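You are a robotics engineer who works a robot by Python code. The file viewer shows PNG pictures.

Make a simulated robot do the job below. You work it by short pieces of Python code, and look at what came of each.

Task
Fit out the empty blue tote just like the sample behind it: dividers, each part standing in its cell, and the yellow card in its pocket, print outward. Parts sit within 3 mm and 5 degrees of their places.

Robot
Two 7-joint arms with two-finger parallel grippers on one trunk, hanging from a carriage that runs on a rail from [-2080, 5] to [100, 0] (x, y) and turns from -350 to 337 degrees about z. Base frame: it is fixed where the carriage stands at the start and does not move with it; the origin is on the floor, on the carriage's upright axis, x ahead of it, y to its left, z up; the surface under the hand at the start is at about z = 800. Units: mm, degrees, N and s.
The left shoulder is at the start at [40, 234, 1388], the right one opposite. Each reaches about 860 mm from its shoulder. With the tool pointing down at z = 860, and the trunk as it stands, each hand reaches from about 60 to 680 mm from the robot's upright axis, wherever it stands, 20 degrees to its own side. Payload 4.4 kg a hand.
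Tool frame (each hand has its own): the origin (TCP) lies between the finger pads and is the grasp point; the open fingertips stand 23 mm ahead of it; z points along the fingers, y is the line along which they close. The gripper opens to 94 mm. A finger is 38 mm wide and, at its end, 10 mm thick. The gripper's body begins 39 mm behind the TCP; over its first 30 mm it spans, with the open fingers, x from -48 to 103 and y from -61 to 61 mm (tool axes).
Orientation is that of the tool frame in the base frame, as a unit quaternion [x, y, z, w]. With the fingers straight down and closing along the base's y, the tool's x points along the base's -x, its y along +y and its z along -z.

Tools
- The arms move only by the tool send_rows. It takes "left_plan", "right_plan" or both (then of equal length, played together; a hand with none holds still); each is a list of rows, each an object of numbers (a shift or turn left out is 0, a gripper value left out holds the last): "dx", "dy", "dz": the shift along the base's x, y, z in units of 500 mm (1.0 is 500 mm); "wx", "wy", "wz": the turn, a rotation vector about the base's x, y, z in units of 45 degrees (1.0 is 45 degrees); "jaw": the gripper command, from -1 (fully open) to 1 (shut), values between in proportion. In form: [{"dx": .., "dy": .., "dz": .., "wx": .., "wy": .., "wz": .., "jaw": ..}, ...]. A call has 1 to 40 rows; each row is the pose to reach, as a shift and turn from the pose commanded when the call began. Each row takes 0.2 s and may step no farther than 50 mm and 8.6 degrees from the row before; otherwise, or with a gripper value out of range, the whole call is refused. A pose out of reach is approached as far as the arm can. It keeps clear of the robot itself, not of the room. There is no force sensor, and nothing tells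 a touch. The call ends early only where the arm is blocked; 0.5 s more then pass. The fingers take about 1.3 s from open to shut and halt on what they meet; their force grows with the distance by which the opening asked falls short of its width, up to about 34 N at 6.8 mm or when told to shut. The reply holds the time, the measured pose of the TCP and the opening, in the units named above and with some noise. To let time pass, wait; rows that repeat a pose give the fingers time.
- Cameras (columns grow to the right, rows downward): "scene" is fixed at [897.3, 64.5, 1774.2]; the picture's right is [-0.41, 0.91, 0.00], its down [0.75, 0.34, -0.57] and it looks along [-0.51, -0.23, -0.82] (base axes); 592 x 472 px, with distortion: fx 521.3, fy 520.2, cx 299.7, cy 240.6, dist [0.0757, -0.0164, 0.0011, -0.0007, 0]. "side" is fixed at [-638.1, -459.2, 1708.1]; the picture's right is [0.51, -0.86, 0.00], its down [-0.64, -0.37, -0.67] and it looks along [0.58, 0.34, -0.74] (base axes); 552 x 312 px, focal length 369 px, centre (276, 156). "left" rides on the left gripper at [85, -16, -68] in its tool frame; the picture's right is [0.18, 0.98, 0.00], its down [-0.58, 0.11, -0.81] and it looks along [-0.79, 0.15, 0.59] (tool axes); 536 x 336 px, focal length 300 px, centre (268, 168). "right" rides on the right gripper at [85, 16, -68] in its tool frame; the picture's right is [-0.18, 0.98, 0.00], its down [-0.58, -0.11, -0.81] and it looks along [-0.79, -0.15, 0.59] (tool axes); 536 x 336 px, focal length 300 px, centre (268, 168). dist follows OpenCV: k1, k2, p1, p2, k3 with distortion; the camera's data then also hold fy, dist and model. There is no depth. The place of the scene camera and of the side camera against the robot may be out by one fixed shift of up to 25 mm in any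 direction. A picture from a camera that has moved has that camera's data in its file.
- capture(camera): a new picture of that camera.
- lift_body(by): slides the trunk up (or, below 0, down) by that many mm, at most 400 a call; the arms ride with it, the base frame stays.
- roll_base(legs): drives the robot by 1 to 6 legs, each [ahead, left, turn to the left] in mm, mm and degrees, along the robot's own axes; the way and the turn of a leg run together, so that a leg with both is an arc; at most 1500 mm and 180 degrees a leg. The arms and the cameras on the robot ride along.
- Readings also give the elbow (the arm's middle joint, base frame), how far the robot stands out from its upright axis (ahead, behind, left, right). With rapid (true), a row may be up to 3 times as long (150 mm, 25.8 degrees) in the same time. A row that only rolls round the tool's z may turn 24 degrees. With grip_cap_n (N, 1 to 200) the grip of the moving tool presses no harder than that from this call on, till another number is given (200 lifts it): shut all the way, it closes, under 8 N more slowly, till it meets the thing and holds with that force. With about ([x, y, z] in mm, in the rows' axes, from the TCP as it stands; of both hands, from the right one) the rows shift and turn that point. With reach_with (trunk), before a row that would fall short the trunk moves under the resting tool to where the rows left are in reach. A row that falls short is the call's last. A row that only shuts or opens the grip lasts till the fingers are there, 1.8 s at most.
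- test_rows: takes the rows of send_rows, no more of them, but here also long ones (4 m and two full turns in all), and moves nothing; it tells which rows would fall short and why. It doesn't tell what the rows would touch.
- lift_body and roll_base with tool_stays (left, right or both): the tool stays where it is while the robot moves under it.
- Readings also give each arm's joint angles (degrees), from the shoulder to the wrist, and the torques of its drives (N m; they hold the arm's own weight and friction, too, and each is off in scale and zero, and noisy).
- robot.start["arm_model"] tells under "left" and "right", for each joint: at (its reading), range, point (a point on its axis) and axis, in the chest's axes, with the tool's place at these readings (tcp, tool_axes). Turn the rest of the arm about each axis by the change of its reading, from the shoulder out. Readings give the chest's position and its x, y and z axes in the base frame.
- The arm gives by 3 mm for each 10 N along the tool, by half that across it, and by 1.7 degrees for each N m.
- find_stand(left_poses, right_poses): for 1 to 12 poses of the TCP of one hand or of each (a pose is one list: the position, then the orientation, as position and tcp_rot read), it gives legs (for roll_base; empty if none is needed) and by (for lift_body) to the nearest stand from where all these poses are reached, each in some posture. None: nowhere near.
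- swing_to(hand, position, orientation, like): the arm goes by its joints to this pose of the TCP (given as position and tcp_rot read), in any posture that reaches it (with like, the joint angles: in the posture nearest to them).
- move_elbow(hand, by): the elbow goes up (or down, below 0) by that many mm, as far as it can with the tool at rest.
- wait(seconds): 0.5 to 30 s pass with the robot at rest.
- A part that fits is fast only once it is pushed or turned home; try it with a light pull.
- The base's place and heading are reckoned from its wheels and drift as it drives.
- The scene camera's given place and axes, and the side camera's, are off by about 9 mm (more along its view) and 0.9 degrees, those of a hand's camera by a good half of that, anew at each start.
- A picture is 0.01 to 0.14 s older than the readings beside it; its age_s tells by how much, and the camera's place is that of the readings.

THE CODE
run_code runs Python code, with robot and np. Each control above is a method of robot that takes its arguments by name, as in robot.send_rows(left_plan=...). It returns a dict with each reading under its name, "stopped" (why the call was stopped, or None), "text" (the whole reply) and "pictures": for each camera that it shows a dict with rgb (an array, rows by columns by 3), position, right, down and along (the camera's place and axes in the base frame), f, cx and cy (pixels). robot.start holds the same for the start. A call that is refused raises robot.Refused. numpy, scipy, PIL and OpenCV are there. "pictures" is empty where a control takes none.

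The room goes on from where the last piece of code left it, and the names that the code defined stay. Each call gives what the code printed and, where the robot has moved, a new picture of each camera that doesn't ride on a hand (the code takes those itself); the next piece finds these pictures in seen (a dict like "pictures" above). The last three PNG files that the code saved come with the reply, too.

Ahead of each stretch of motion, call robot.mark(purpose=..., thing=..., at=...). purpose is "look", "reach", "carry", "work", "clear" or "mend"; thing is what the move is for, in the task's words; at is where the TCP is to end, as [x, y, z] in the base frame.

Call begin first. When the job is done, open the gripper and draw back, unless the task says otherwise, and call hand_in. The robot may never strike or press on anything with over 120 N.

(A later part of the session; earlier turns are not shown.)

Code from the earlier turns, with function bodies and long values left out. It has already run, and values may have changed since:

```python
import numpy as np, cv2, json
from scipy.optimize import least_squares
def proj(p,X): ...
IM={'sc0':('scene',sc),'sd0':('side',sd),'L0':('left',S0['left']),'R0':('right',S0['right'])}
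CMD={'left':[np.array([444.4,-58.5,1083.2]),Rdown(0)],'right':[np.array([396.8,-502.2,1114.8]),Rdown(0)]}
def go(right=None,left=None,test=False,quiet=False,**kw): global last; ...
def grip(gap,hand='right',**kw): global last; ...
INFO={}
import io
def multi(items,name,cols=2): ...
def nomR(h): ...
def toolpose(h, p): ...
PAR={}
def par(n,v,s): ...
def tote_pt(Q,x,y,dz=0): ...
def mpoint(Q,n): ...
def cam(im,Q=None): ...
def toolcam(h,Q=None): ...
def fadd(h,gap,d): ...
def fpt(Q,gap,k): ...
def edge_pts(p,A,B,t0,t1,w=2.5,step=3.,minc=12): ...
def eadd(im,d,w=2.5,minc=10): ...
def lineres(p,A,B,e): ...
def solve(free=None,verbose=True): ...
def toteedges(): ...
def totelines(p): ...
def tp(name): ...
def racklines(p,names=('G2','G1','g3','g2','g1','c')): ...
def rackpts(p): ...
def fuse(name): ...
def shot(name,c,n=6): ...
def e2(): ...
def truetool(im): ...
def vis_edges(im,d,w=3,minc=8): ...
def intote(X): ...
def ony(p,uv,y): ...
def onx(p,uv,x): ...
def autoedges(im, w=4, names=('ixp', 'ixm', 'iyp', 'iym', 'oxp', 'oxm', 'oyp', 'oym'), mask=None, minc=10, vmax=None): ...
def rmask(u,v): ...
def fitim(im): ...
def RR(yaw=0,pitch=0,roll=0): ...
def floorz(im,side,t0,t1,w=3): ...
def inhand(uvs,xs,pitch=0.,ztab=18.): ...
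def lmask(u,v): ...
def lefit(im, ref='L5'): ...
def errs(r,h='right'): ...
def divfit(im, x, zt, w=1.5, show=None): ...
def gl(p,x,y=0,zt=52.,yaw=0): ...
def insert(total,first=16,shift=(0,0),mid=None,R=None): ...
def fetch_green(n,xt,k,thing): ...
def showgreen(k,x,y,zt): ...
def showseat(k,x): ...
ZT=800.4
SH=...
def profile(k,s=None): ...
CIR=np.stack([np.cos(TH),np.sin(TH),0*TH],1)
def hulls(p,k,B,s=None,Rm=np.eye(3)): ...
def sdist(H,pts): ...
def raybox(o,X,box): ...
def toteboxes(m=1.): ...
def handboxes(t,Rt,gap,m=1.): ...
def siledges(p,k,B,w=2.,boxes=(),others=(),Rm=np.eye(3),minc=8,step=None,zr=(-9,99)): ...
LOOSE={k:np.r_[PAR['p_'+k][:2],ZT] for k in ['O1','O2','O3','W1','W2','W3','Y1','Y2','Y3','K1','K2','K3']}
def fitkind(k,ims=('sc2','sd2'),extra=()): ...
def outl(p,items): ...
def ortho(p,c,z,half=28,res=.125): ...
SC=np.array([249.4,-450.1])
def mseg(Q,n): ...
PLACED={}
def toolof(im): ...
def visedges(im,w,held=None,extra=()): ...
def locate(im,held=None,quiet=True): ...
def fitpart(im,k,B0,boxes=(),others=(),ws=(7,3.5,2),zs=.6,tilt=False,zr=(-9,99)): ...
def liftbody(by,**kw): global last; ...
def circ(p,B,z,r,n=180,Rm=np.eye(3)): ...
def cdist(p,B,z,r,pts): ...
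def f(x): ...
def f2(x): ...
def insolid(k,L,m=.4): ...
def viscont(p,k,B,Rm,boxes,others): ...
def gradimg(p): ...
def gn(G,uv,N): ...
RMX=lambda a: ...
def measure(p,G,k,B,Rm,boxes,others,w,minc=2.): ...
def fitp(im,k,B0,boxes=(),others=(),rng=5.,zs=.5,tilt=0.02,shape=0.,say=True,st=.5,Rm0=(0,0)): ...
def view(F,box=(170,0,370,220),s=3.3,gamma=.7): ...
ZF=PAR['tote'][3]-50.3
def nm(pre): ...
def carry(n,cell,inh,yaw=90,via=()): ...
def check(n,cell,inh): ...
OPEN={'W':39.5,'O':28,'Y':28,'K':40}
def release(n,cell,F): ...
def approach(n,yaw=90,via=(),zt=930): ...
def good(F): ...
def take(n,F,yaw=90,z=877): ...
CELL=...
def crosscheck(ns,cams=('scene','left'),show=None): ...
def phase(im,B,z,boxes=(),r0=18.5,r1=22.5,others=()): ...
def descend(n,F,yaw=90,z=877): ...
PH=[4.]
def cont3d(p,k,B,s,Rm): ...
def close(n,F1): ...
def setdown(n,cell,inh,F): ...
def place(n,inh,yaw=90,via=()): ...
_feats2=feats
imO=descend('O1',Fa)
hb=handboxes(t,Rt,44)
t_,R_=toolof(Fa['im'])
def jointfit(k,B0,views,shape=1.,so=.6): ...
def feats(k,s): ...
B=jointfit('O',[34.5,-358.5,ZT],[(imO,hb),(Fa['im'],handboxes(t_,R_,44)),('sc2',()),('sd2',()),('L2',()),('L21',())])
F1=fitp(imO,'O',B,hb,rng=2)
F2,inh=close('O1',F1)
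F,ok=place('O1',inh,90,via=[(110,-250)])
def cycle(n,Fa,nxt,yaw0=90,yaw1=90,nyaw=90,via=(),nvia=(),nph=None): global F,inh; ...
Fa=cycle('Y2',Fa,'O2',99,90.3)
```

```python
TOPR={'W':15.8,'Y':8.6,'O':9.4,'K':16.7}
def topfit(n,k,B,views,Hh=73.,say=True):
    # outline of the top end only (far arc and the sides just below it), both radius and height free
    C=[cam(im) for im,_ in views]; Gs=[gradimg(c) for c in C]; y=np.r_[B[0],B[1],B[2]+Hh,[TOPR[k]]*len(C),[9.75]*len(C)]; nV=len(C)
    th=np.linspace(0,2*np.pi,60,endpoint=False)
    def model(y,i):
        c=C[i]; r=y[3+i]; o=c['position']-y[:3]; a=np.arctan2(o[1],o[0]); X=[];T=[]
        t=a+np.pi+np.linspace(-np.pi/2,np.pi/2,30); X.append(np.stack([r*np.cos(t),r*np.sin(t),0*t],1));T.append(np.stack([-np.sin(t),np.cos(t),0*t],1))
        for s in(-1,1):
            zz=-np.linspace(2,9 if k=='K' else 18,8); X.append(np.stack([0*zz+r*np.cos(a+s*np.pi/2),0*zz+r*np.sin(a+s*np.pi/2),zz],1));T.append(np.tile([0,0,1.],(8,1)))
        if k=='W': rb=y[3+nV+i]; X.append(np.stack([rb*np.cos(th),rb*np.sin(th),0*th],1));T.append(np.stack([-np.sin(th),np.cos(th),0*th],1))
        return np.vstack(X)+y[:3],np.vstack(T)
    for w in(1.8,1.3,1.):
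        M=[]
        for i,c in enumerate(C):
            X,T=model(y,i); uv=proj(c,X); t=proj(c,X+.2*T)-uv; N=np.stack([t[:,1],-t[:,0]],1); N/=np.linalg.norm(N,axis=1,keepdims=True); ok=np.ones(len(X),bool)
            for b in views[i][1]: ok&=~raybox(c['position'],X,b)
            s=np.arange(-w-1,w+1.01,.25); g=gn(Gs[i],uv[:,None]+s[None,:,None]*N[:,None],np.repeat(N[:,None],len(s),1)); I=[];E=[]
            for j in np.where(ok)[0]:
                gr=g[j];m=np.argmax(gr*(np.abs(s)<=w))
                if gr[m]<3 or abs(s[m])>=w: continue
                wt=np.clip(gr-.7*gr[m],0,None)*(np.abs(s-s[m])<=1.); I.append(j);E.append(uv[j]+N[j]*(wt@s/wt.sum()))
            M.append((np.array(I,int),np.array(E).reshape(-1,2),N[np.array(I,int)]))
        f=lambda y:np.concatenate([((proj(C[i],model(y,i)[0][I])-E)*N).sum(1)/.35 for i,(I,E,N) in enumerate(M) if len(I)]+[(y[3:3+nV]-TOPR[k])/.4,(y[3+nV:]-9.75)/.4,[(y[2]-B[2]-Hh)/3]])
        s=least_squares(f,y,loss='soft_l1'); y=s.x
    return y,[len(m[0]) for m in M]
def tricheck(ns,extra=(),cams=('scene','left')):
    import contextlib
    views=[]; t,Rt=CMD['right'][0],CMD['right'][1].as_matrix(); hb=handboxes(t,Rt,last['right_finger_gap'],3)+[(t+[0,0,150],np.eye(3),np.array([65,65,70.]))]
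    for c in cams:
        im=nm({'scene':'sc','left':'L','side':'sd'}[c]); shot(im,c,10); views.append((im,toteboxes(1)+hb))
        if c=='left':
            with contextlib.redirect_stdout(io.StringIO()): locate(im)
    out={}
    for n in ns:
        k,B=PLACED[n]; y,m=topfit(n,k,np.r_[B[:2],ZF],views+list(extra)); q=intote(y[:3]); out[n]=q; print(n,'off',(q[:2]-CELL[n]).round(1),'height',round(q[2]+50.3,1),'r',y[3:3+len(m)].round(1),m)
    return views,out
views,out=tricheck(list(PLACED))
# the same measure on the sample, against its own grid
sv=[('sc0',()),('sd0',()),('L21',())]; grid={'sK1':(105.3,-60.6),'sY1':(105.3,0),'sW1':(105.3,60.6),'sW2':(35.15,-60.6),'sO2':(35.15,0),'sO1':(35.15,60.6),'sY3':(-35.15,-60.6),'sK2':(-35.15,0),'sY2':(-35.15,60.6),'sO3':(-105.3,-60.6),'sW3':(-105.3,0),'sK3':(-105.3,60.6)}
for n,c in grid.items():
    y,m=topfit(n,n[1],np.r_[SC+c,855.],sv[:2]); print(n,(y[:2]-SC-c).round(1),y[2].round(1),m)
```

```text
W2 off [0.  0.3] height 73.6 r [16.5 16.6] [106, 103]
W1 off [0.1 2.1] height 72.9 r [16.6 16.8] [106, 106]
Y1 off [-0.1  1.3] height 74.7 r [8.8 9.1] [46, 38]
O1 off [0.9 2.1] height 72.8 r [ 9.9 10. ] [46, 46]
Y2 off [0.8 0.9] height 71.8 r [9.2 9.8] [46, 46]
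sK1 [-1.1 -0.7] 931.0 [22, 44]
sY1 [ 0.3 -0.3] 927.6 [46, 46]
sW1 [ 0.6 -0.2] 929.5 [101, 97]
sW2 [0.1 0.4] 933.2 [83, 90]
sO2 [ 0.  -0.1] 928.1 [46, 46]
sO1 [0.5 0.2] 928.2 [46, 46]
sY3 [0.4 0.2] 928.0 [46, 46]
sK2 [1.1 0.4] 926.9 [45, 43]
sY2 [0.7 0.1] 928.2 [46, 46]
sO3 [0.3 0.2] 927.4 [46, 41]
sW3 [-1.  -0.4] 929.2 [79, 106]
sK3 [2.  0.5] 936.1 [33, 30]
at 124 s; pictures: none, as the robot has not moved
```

```python
SH['W']=np.array([23.5,5.2,16,72.8]); SH['Y']=np.array([23.15,16.7,9,72.8]); SH['O']=np.array([22,23.5,32.8,10,72.8])
_feats3=feats
def feats(k,s):
    if k=='W': return [(0,s[0]),(s[1],s[0]),(s[1],s[2]),(s[3],s[2]),(s[3],9.88)],[(s[1],s[3],s[2])]
    return _feats3(k,s)
PH[0]=5
for n,im in dict(W2='R33',W1='R41',Y1='R47',O1='R53',Y2='R61').items():
    t,Rt=toolof(im); k,B=PLACED[n]; G=fitp(im,k,np.r_[B[0],B[1]+1.3,ZF],handboxes(t,Rt,INFO[im]['r']['right_finger_gap'])+toteboxes(.5),[v for m,v in PLACED.items() if m!=n and list(PLACED).index(m)<list(PLACED).index(n)],rng=2,zs=.3,say=False)
    print(n,(intote(G['B'])-[*CELL[n],-50.3]).round(1),round(G['mad'],2)); PLACED[n]=(k,G['B'])
t,Rt=toolof(Fa['im']); Fa=fitp(Fa['im'],'O',LOOSE['O2'],handboxes(t,Rt,44))
```

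```text
W2 [-0.1  0.1  0.6] 0.36
W1 [-0.1  1.7  1.7] 0.42
Y1 [-0.6  1.2  0.5] 0.36
O1 [0.3 2.1 0.8] 0.59
Y2 [0.7 1.4 0.8] 0.4
  R62 O: 260/260 edges, mad 0.43 px, base [ -99.4 -158.6  799.5] tilt [-0.  0.]
at 124 s; pictures: none, as the robot has not moved
```

```python
SH['K']=np.array([21.5,10,18,8.5,61.5,17,72.8])
Fa=cycle('O2',Fa,'K1')
views,out=tricheck(['O2','O1'])
```

```text
R65 O: 277/277 edges, mad 0.52 px, base [ -99.7 -157.7  800. ] tilt [-0.  0.] 
not closing
STOP at grasp
Traceback (most recent call last):
  File "code64", line 4, in <module>
    views,out=tricheck(['O2','O1'])
              ~~~~~~~~^^^^^^^^^^^^^
  File "code62", line 37, in tricheck
    k,B=PLACED[n]; y,m=topfit(n,k,np.r_[B[:2],ZF],views+list(extra)); q=intote(y[:3]); out[n]=q; print(n,'off',(q[:2]-CELL[n]).round(1),'height',round(q[2]+50.3,1),'r',y[3:3+len(m)].round(1),m)
        ~~~~~~^^^
KeyError: 'O2'
at 125 s; pictures: scene, side, a.png
```

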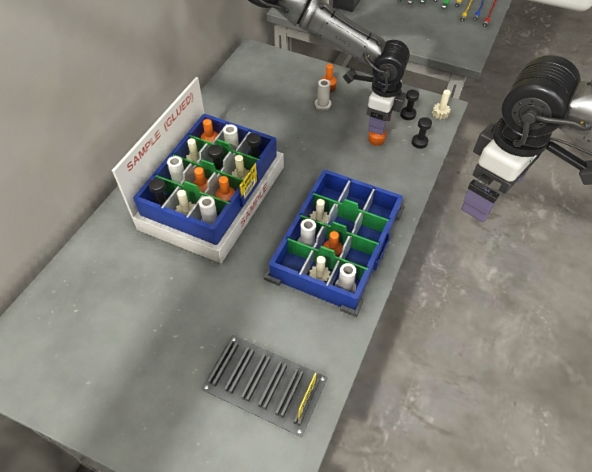

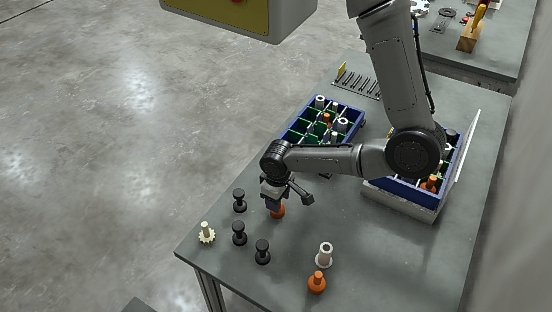

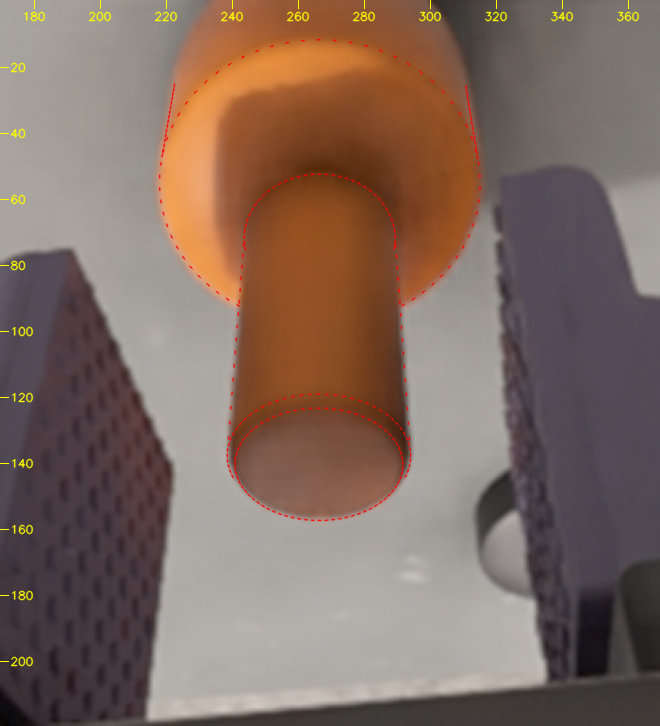

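```python
shot('scx','scene',12); shot('sdx','side',12); t,Rt=toolof('R65'); print('tool',t.round(1),last['right_position'],CMD['right'][0].round(1))
Fh=fitp('R65','O',[-99.7,-158,ZT],handboxes(t,Rt,44),rng=2)
hb=handboxes(t,Rt,44,1.5)
Fs=fitp('scx','O',LOOSE['O2'],hb,rng=2,zs=.1); Fd=fitp('sdx','O',LOOSE['O2'],hb,rng=2,zs=.1)
Fs2=fitp('sc2','O',LOOSE['O2'],rng=2,zs=.1); Fd2=fitp('sd2','O',LOOSE['O2'],rng=2,zs=.1)
def fing(p,t,Rt,gap):
    L=[]
    for s in(-1,1):
        for yy in(gap/2+1,gap/2+11): L.append(proj(p,[t+Rt@np.array([a,s*yy,b]) for a,b in[(-18.4,-25),(-18.4,23),(18.4,23),(18.4,-25)]]))
    return L
a=view(Fs,(355,105,400,150),15); a[3]['lines']+=fing(cam('scx'),t,Rt,44); b=view(Fd,(255,180,300,225),15); b[3]['lines']+=fing(cam('sdx'),t,Rt,44)
multi([a,b,(IM['scx'][1],(355,105,400,150),15,dict(gamma=.7)),(IM['sdx'][1],(255,180,300,225),15,dict(gamma=.7))],'a.png')
```

```text
tool [ -99.2 -158.4  877. ] [-99.1, -158.7, 876.8] [ -99.4 -158.5  877. ]
  R65 O: 277/277 edges, mad 0.53 px, base [ -99.7 -157.7  800. ] tilt [-0.  0.] 
  scx O: 75/75 edges, mad 0.21 px, base [ -99.9 -160.6  800.4] tilt [ 0. -0.] 
  sdx O: 83/83 edges, mad 0.15 px, base [ -98.7 -160.2  800.4] tilt [-0.  0.] 
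  sc2 O: 286/286 edges, mad 0.25 px, base [ -98.7 -160.5  800.4] tilt [0. 0.] 
  sd2 O: 305/305 edges, mad 0.21 px, base [ -99.2 -160.7  800.4] tilt [-0. -0.]
at 125 s; pictures: a.png
```

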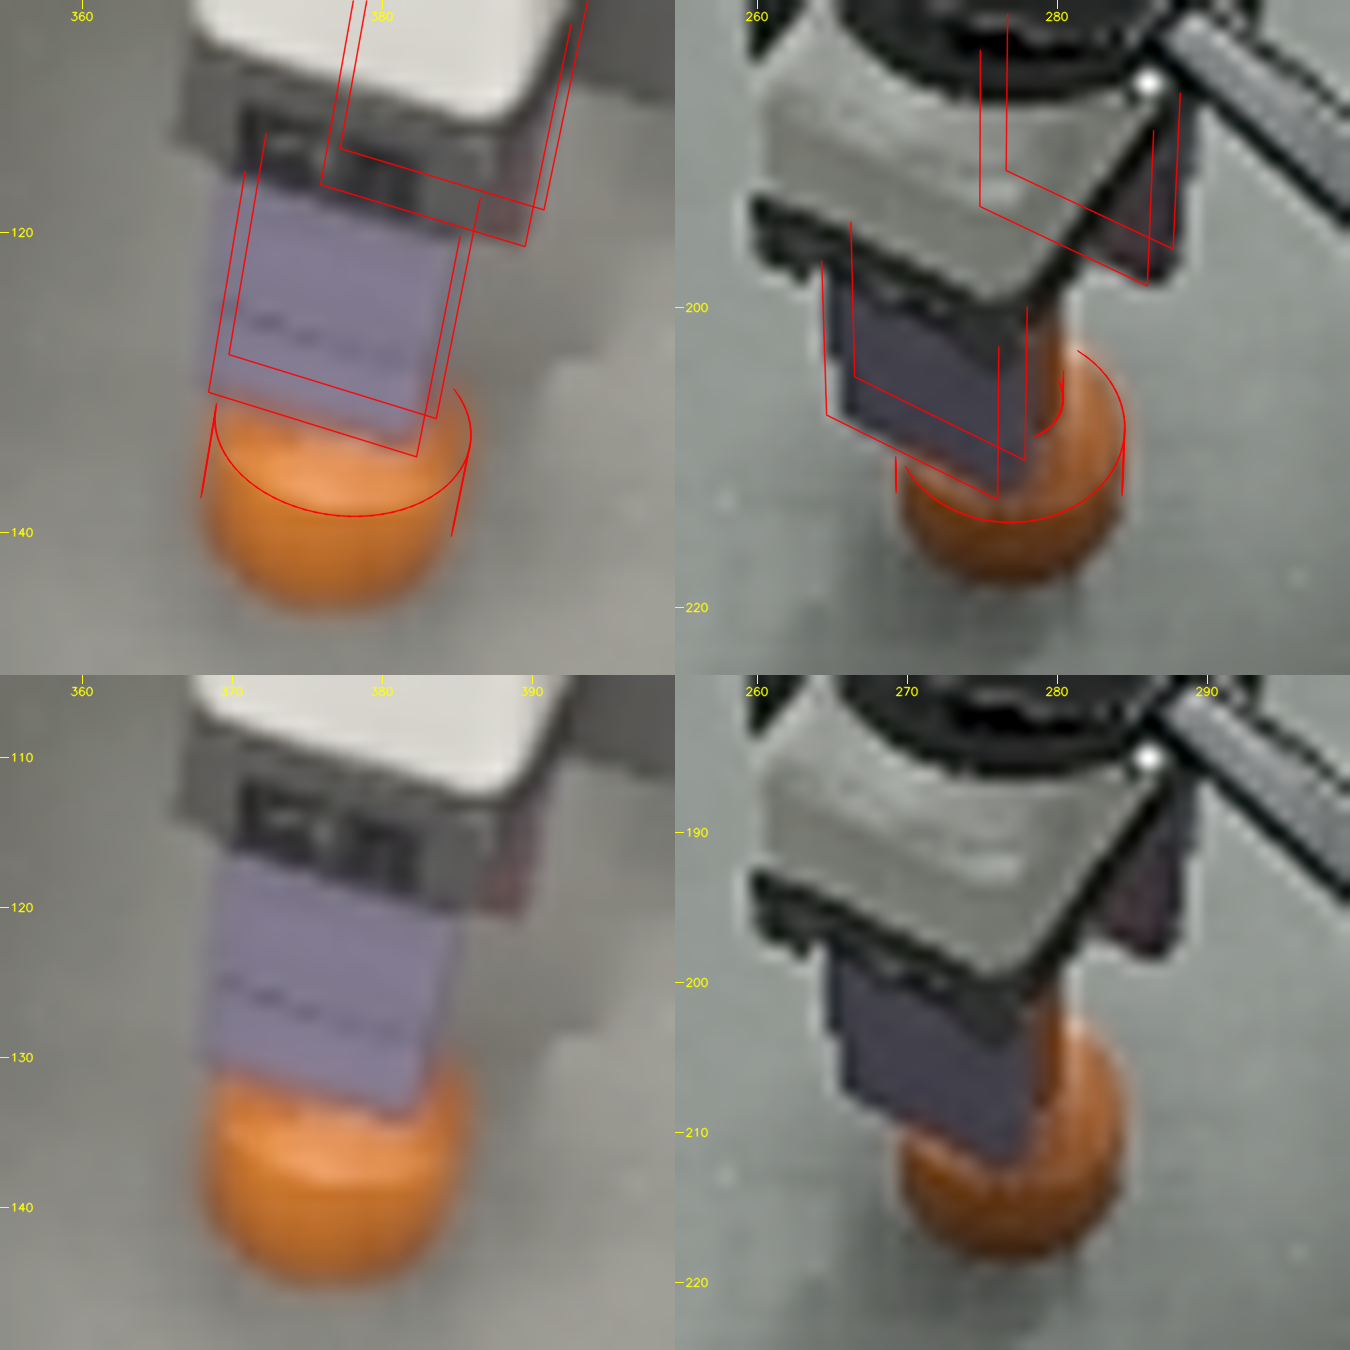

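```python
def good(F): return F is not None and F['frac']>.75 and F['mad']<.7
F2,inh=close('O2',Fh); inh[0]+=0.3
F,ok=place('O2',inh)
if ok:
    G=release('O2',CELL['O2'],F)
    Fa=approach('K1')
    multi([view(G),view(Fa)],'a.png')
    views,out=tricheck(['O2','O1','W1'])
else: multi([view(F)],'a.png',1)
```

```text
R68 O: 160/161 edges, mad 0.50 px, base [ -99.1 -158.   799.5] tilt [-0.5  0.4] 
 took O2 gap 18.6 in tool [-0.5  0.2 77.6]
 carry None [-0.7 -0.9 -0.6] [-0.   -0.16  0.32] gap 18.6 elbow [144.0, -347.2, 1143.1] [14.7, 22.1, -69.6, 92.8, 21.8, -77.9, -25.4]
  R69: 10 edges, rms 0.22 px, tool in tote [35.2 59.7 31.7] tilt [-0.3  0.1  0.3]
  R69 O: 106/108 edges, mad 0.33 px, base [284.4 -71.  809.2] tilt [-1.7  1.4] 
  off its place [-0.8 -1.2  3.8]  by the grasp picture [-0.3 -1.1  4.4]
 set [0.3 0.6] -4.5 [ 1.1 -0.5 -0.3] [-0.   -0.16  0.16]
  R70: 9 edges, rms 0.17 px, tool in tote [35.3 61.4 26.9] tilt [-0.1 -0.2  0.1]
  R70 O: 103/103 edges, mad 0.44 px, base [285.1 -69.7 805.1] tilt [-1.8  0.4] 
  off its place [-0.1  0.1 -0.3]  by the grasp picture [ 0.3  1.  -0.4]
  R71: 9 edges, rms 0.17 px, tool in tote [35.3 61.4 26.6] tilt [-0.1 -0.2  0.1]
  R71 O: 201/203 edges, mad 0.75 px, base [285.4 -68.7 805.7] tilt [-0.  0.] 
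  released O2 off [0.2 1.1 0.3] gap 27.8
 approach K1 None [-1.1  0.8  0.7] [-0.32  0.    0.08] elbow [-84.6, -362.0, 1157.5] [-20.5, 25.0, -93.4, 102.3, -22.2, -79.6, 7.5]
  R72 K: 207/214 edges, mad 0.44 px, base [-137.5  -53.   797. ] tilt [-0. -0.] 
  from expected [-0.2  2.4 -3.4]
O2 off [0.5 0.5] height 72.5 r [ 9.9 10. ] [46, 46]
O1 off [0.9 2.1] height 73.0 r [9.9 9.9] [46, 46]
W1 off [-0.  2.] height 73.0 r [16.5 16.9] [106, 106]
at 135 s; pictures: scene, side, a.png
```

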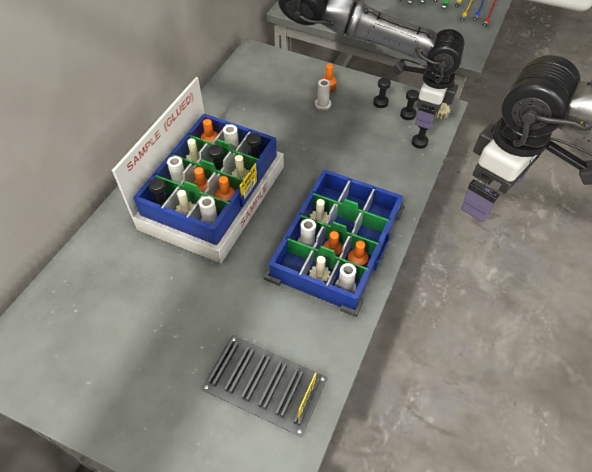

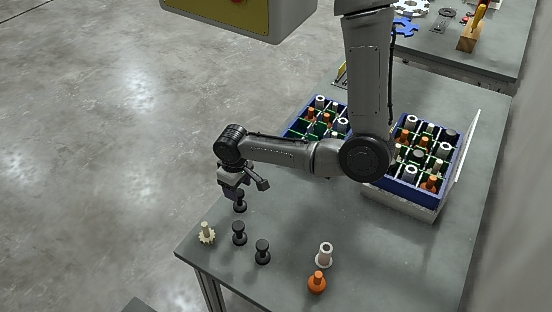

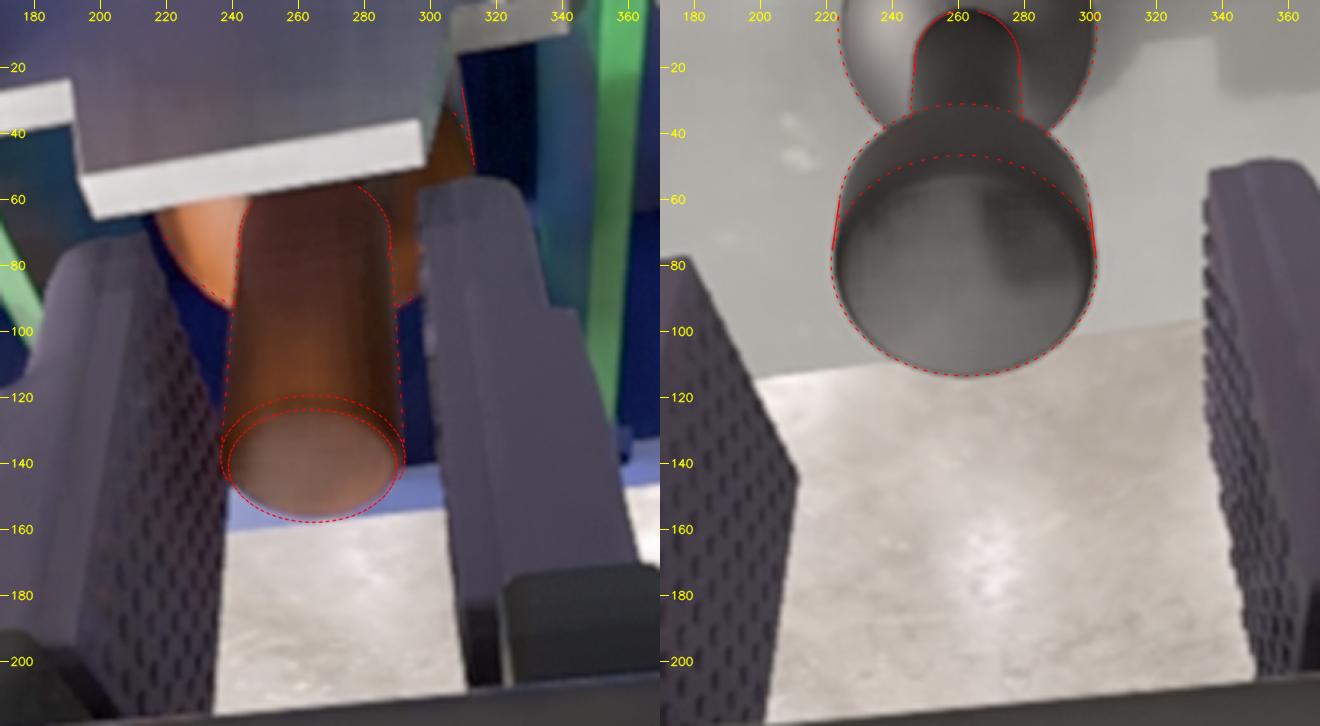

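```python
_feats4=feats
def feats(k,s):
    if k=='K': return [(s[1],s[0]),(s[2],s[3]),(s[4],s[5]),(s[6]-1.3,s[5]),(s[6],s[5]-1.2)],[(2,s[1],s[0]),(s[2],s[4],s[3]),(s[4],s[6]-1.3,s[5])]
    return _feats4(k,s)
SH['K']=np.array([21.5,9,17,8.5,61.5,16.2,72.8]); Fa['B'][1]=-54.5
imK=descend('K1',Fa); t,Rt=toolof(imK); hb=handboxes(t,Rt,54); print(t)
F1=fitp(imK,'K',np.r_[Fa['B'][:2],ZT],hb,rng=3,zs=.2)
for _ in range(2): F1=fitp(imK,'K',np.r_[F1['B'][:2],ZT],hb,rng=0,zs=.1,shape=.6)
multi([view(F1,(200,0,330,180),6,.5)],'a.png',1)
```

```text
(array([ 0.13016849, -0.34960202,  0.4       ]), array([-0.32393282,  0.        ,  0.0809832 ]))
[-137.62708595  -53.46130212  877.46558006]
  R75 K: 305/323 edges, mad 0.82 px, base [-138.   -55.1  801.5] tilt [0. 0.] 
  R75 K: 309/324 edges, mad 0.32 px, base [-137.9  -54.3  800.4] tilt [-0. -0.] [20.7 10.6 16.8  8.5 60.3 16.6 72.9]
  R75 K: 309/324 edges, mad 0.33 px, base [-137.9  -54.3  800.4] tilt [-0. -0.] [20.7 10.9 16.8  8.5 60.3 16.6 72.9]
at 136 s; pictures: scene, side, a.png
```

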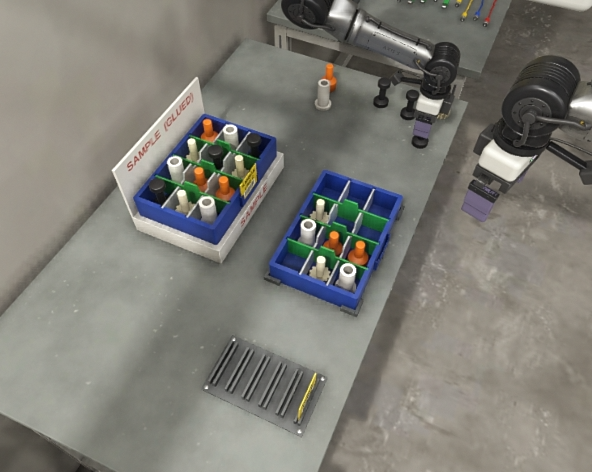

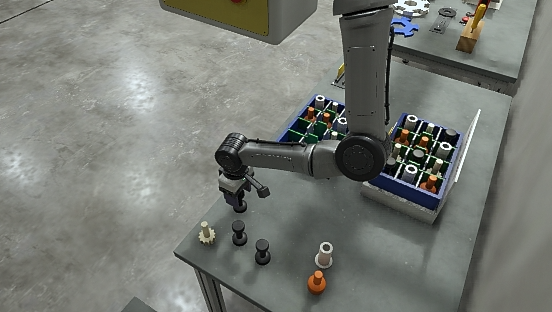

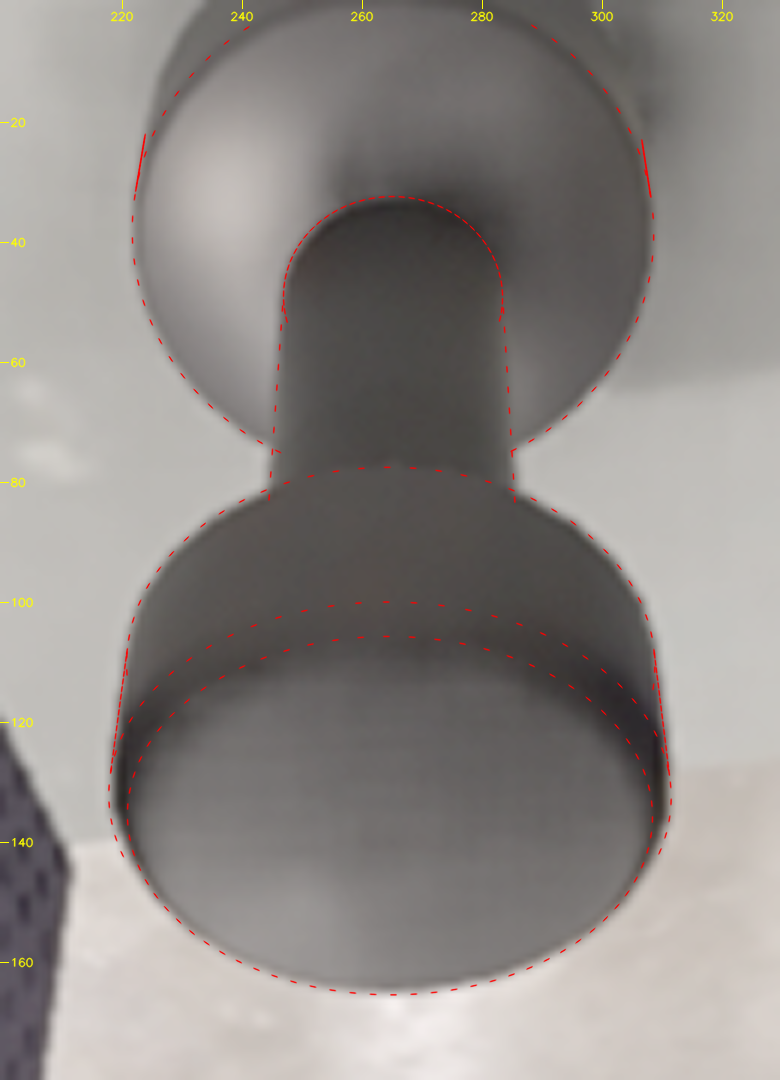

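```python
F2,inh=close('K1',F1); inh[0]-=0.5
F,ok=place('K1',inh)
if ok:
    G=release('K1',CELL['K1'],F)
    Fa=approach('W3',90,via=[(100,-230)])
    if Fa: multi([view(F2),view(G),view(Fa)],'a.png',3)
    views,out=tricheck(['K1'])
else: multi([view(F)],'a.png',1)
```

```text
R76 K: 245/254 edges, mad 0.44 px, base [-137.4  -54.2  800.1] tilt [-0.5  0.1] 
 took K1 gap 32.2 in tool [ 0.3 -0.1 77.3]
 carry None [-1.3 -0.6 -3.2] [-0.   -0.32  0.16] gap 32.2 elbow [163.2, -419.1, 1185.7] [20.1, 33.9, -66.3, 89.4, 33.8, -69.4, -36.4]
  R77: 6 edges, rms 0.05 px, tool in tote [104.6 -61.1  30.3] tilt [ 0.  -0.3  0. ]
  R77 K: 203/219 edges, mad 0.60 px, base [ 354.4 -192.   809.2] tilt [0.5 0.2] 
  off its place [-0.7 -0.9  3.8]  by the grasp picture [-0.2 -0.3  3.3]
 set [-0.2  0.2] -4.5 [-0.4 -0.2  0.8] [-0.08 -0.24  0.16]
  R78: 6 edges, rms 0.05 px, tool in tote [104.6 -60.9  27.2] tilt [-0.2 -0.2  0.1]
  R78 K: 205/218 edges, mad 0.57 px, base [ 354.5 -191.9  806.1] tilt [0.5 0.1] 
  off its place [-0.6 -0.8  0.7]  by the grasp picture [-0.4 -0.3  0.2]
  R79: 4 edges, rms 0.05 px, tool in tote [104.6 -60.8  26.1] tilt [-0.2 -0.1  0. ]
  R79 K: 271/287 edges, mad 0.64 px, base [ 354.7 -192.1  806. ] tilt [0. 0.] 
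  released K1 off [-0.4 -1.   0.6] gap 40.0
 approach W3 None [ 1.9 -0.8  0.1] [0.24 0.08 0.  ] elbow [-78.1, -544.4, 1310.1] [-35.7, 60.1, -77.5, 104.4, -35.2, -46.5, 19.0]
  R80 W: 198/198 edges, mad 0.18 px, base [-167.3 -341.2  800.1] tilt [0. 0.] 
  from expected [ 0.3  1.4 -0.3]
K1 off [ 0.1 -4.1] height 68.1 r [19.5 16.9] [33, 41]
at 148 s; pictures: scene, side, a.png
```

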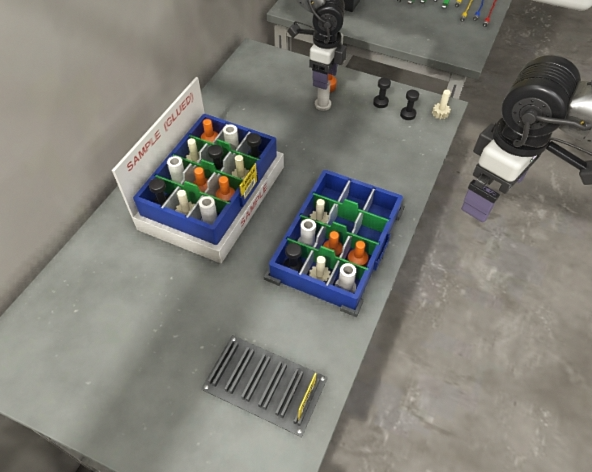

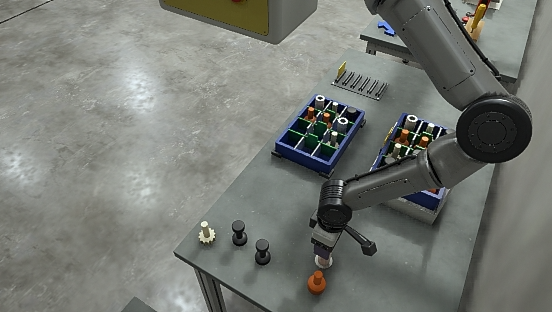

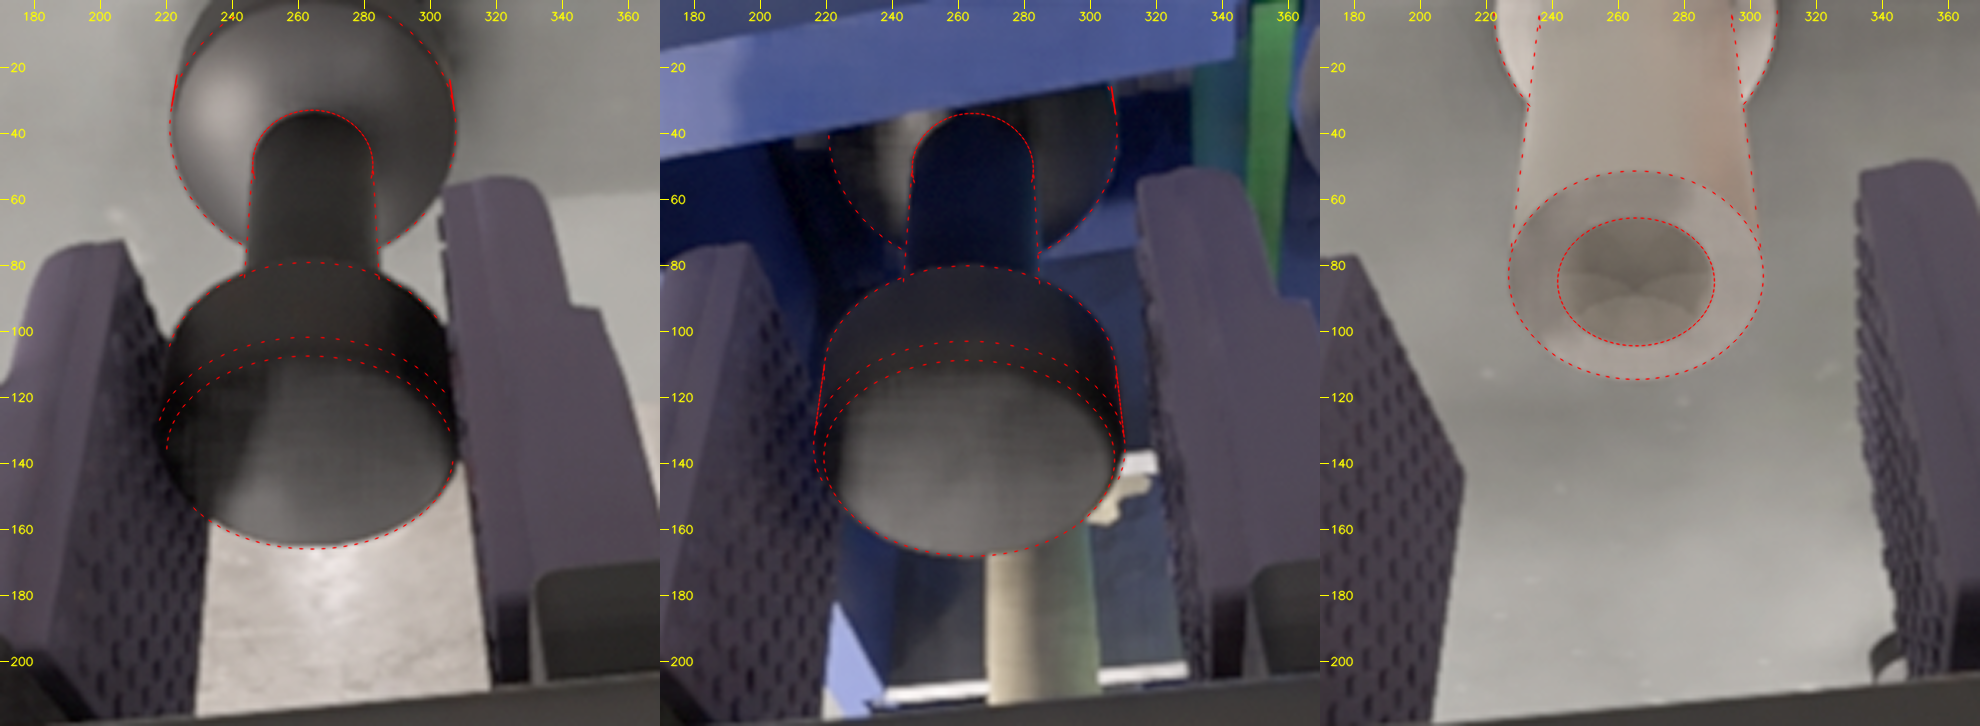

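```python
def ov(im,n,s=16,half=20,gamma=.55,B=None,k=None):
    k=k or n[0]; B=tote_pt(PAR,*CELL[n],-50.3) if B is None else B; p=cam(im); c=proj(p,B+[0,0,60])[0].astype(int)
    L=[circ(p,B,72.8,TOPR[k]-(1 if k!='W' else 0),60)]+([circ(p,B,60.3,16.4,60)] if k=='K' else [])
    return (IM[im][1],(c[0]-half,c[1]-half,c[0]+half,c[1]+half),s,dict(gamma=gamma,lines=[np.vstack([l,l[:1]]) for l in L]))
shot('sdx','side',10)
a,b=views[0][0],views[1][0]
multi([ov(a,'K1',12),ov(b,'K1',12),ov('sdx','K1',24,10),ov('sc0','K1',12,B=np.r_[SC+(105.3,-60.6),855.2]),ov(b,'K1',12,B=np.r_[SC+(105.3,-60.6),855.2]),ov('sd0','K1',24,10,B=np.r_[SC+(105.3,-60.6),855.2])],'a.png',3)
```

```text
at 148 s; pictures: a.png
```

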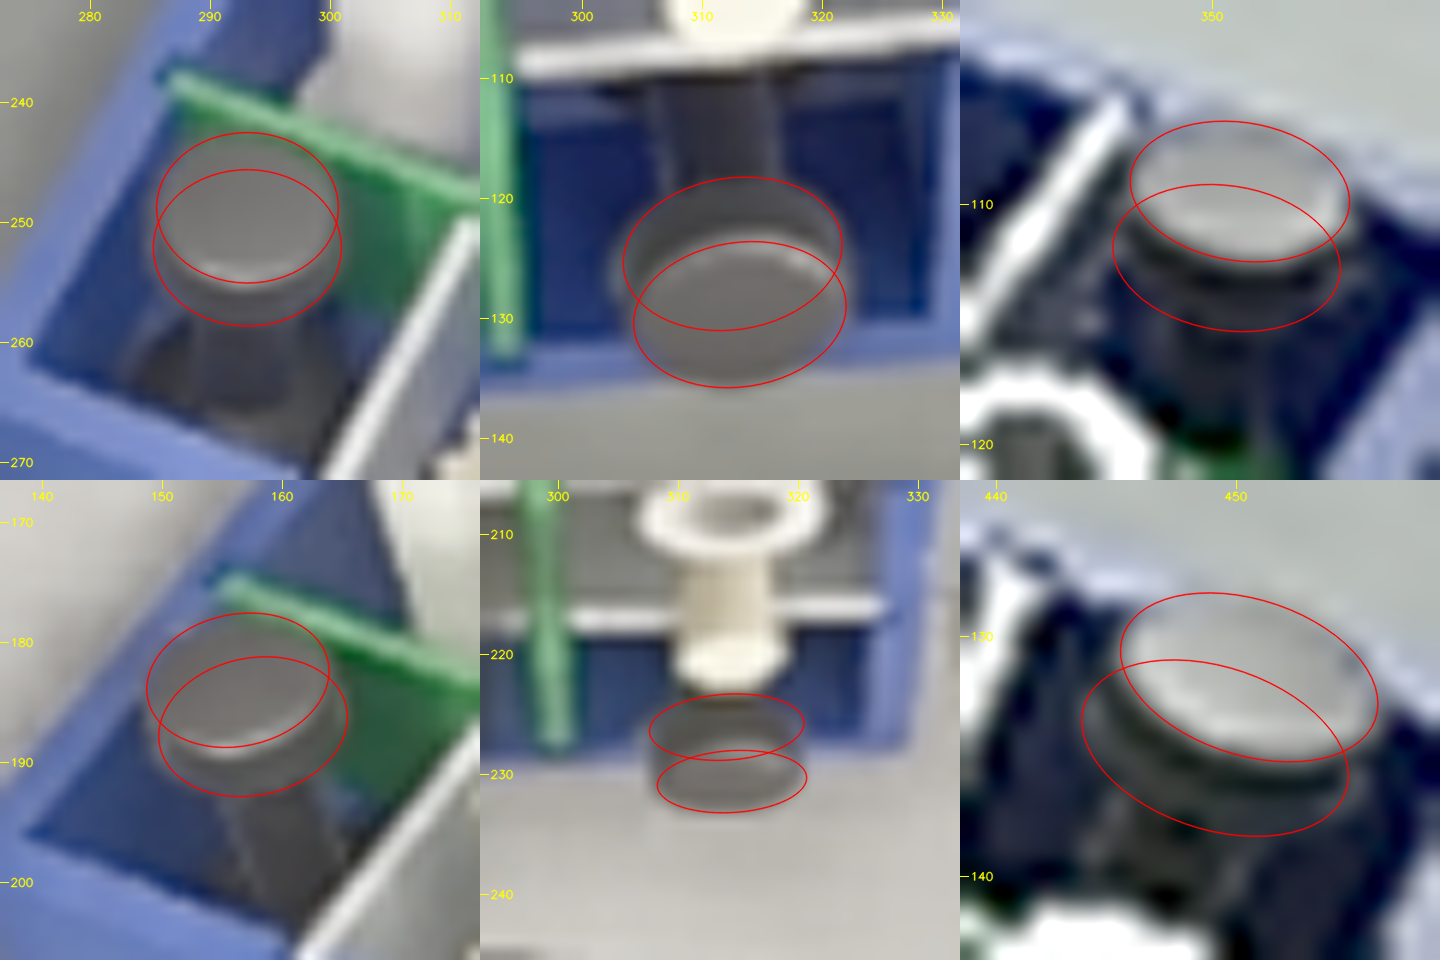

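```python
OPEN['W']=38.5; OPEN['K']=39
Fa=cycle('W3',Fa,'O3')
views,out=tricheck([n for n in ['W3'] if n in PLACED])
```

```text
R83 W: 232/251 edges, mad 0.28 px, base [-167.5 -341.3  799.9] tilt [ 0. -0.] 
  R84 W: 209/215 edges, mad 0.39 px, base [-167.3 -341.1  800.1] tilt [0.3 0.1] 
 took W3 gap 30.9 in tool [ 0.1 -0.3 76.7]
 carry None [-0.3 -0.7  0.3] [0.24 0.08 0.  ] gap 30.9 elbow [34.3, -417.3, 1158.3] [-2.9, 33.7, -68.9, 108.0, 9.1, -75.2, -20.0]
  R85: 4 edges, rms 0.25 px, tool in tote [-105.6    0.6   29.4] tilt [ 0.1  0.  -0. ]
  R85 W: 171/171 edges, mad 0.40 px, base [ 144.5 -129.4  808.7] tilt [ 0.4 -0. ] 
  off its place [-0.1  0.6  3.3]  by the grasp picture [-0.1  0.7  3.1]
 set [ 0.  -0.3] -4.3 [-0.2 -1.   0.7] [0.24 0.08 0.  ]
  R86: 4 edges, rms 0.24 px, tool in tote [-105.6    0.5   26. ] tilt [ 0.2 -0.  -0. ]
  R86 W: 164/164 edges, mad 0.40 px, base [ 144.6 -129.3  805.2] tilt [ 0.4 -0.1] 
  off its place [-0.1  0.8 -0.2]  by the grasp picture [-0.   0.8 -0.4]
  R87: 4 edges, rms 0.25 px, tool in tote [-105.6    0.5   25. ] tilt [0.2 0.  0. ]
  R87 W: 205/205 edges, mad 0.42 px, base [ 144.5 -130.2  805.6] tilt [0. 0.] 
  released W3 off [-0.2 -0.2  0.2] gap 38.9
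 approach O3 None [ 0.2  0.2 -1.3] [ 0.16 -0.16 -0.16] elbow [-114.2, -530.1, 1314.1] [-43.9, 56.7, -75.8, 95.2, -48.9, -44.2, 30.1]
  R88 O: 258/258 edges, mad 0.48 px, base [-240.4 -355.3  798.8] tilt [-0. -0.] 
  from expected [-0.2  1.7 -1.6]
W3 off [-0.1 -0.7] height 73.7 r [16.2 16.7] [84, 104]
at 159 s; pictures: scene, side, a.png
```

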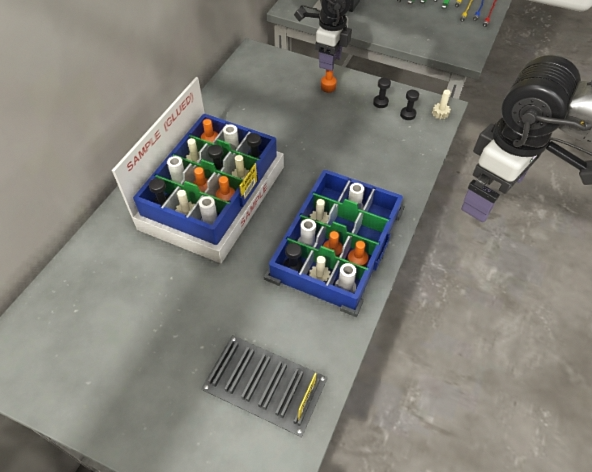

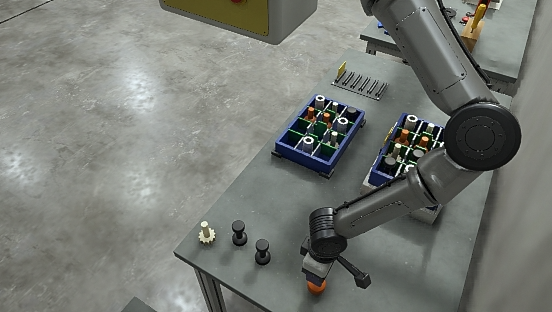

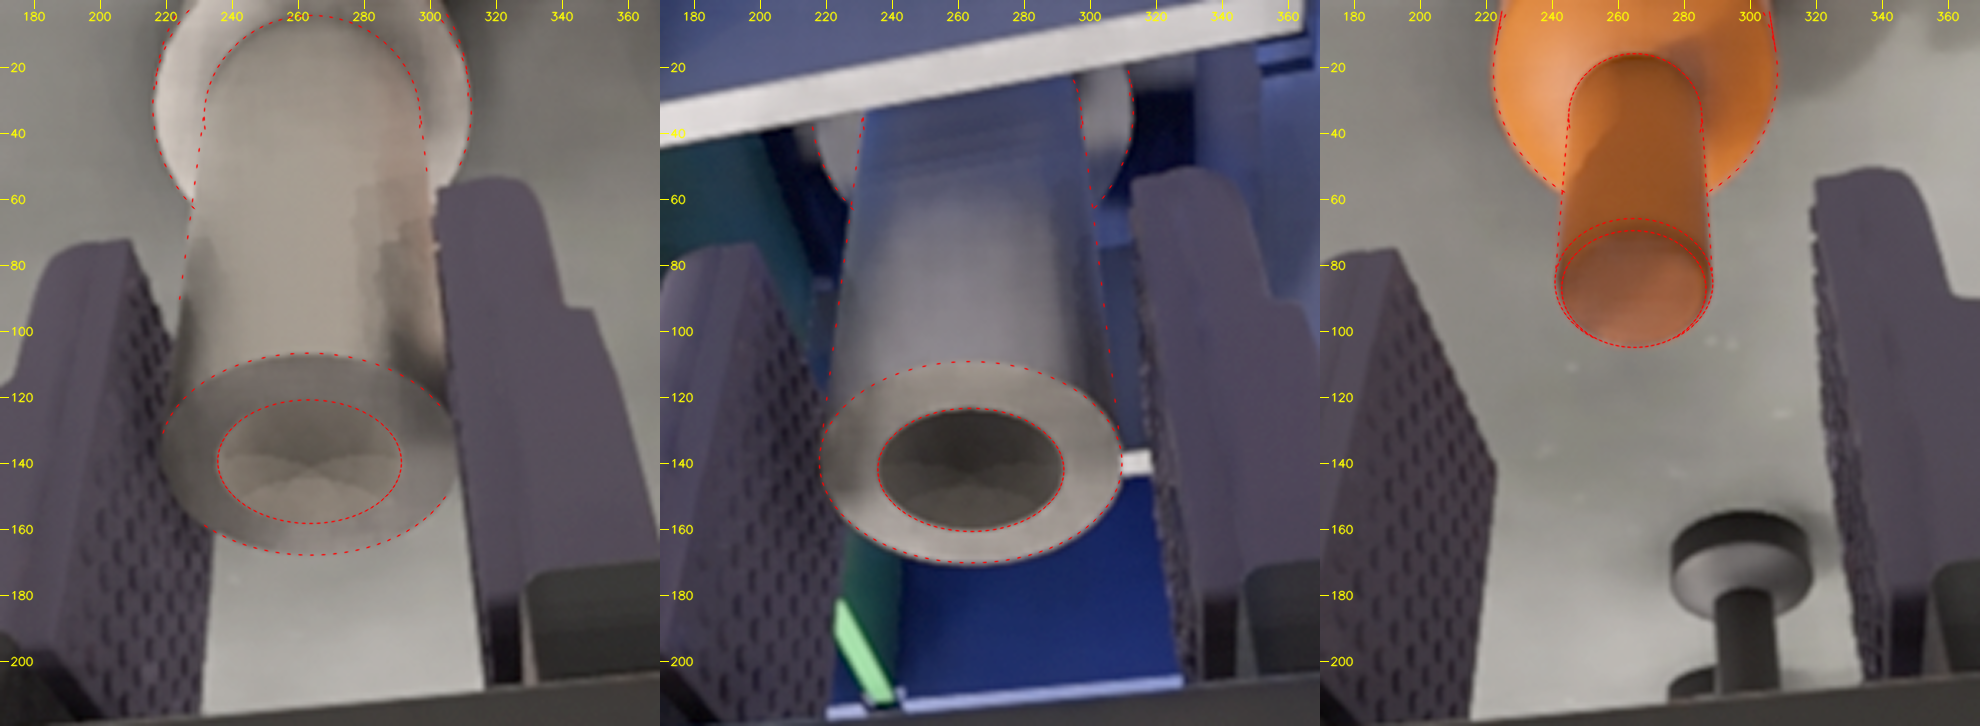

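```python
_hulls=hulls
def hulls(p,k,B,s=None,Rm=np.eye(3)):
    H=[]
    for a,b in profile(k,s):
        X=np.vstack([CIR*a[1]+[0,0,a[0]],CIR*b[1]+[0,0,b[0]]])@Rm.T+B; X=X[(X-p['position'])@p['along']>15]
        if len(X)<6: continue
        uv=proj(p,X); H.append(uv[cv2.convexHull(uv.astype(np.float32),returnPoints=False)[:,0]])
    return H
Fa=cycle('O3',Fa,'K3')
views,out=tricheck([n for n in ['O3'] if n in PLACED])
```

```text
R91 O: 278/279 edges, mad 0.54 px, base [-240.5 -354.9  800.6] tilt [-0. -0.] 
  R92 O: 168/168 edges, mad 0.49 px, base [-241.2 -355.2  800.1] tilt [-0.6 -0. ] 
 took O3 gap 18.6 in tool [ 1.4 -0.1 78. ]
 carry None [-0.9 -2.2 -1.5] [ 0.24 -0.08 -0.16] gap 18.6 elbow [31.7, -465.3, 1189.4] [-4.3, 41.9, -67.2, 110.0, 11.6, -69.2, -21.2]
  R93: 6 edges, rms 0.27 px, tool in tote [-107.5  -60.3   30.7] tilt [ 0.3 -0.2 -0. ]
  R93 O: 139/140 edges, mad 0.37 px, base [ 142.3 -191.6  808.8] tilt [-0.6  0.4] 
  off its place [-2.2 -1.   3.4]  by the grasp picture [-1.8 -0.6  3.1]
 set [ 0.3 -0.1] -4.3 [-1.5 -1.  -1. ] [ 0.16 -0.16 -0.16]
  R94: 5 edges, rms 0.10 px, tool in tote [-106.   -59.6   26.9] tilt [ 0.2 -0.2 -0.1]
  R94 O: 132/133 edges, mad 0.29 px, base [ 143.6 -190.8  804.9] tilt [-0.5  0.5] 
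  off its place [-0.9 -0.1 -0.5]  by the grasp picture [-0.4 -0.1 -0.7]
  R95: 5 edges, rms 0.12 px, tool in tote [-106.2  -59.1   26.9] tilt [ 0.2 -0.2 -0.1]
  R95 O: 231/235 edges, mad 0.67 px, base [ 143.8 -190.3  805.5] tilt [-0.  0.] 
  released O3 off [-0.7  0.4  0.1] gap 27.7
 approach K3 None [ 0.4 -1.1 -0.4] [ 0.08 -0.08  0.  ] elbow [-149.7, -458.8, 1255.7] [-40.1, 40.8, -81.1, 98.4, -40.5, -59.7, 15.1]
  R96 K: 258/269 edges, mad 0.35 px, base [-242.  -198.7  801.1] tilt [-0. -0.] 
  from expected [-0.7  0.8  0.7]
O3 off [-1.2 -0.3] height 71.2 r [10.5 10.9] [46, 46]
at 170 s; pictures: scene, side, a.png
```

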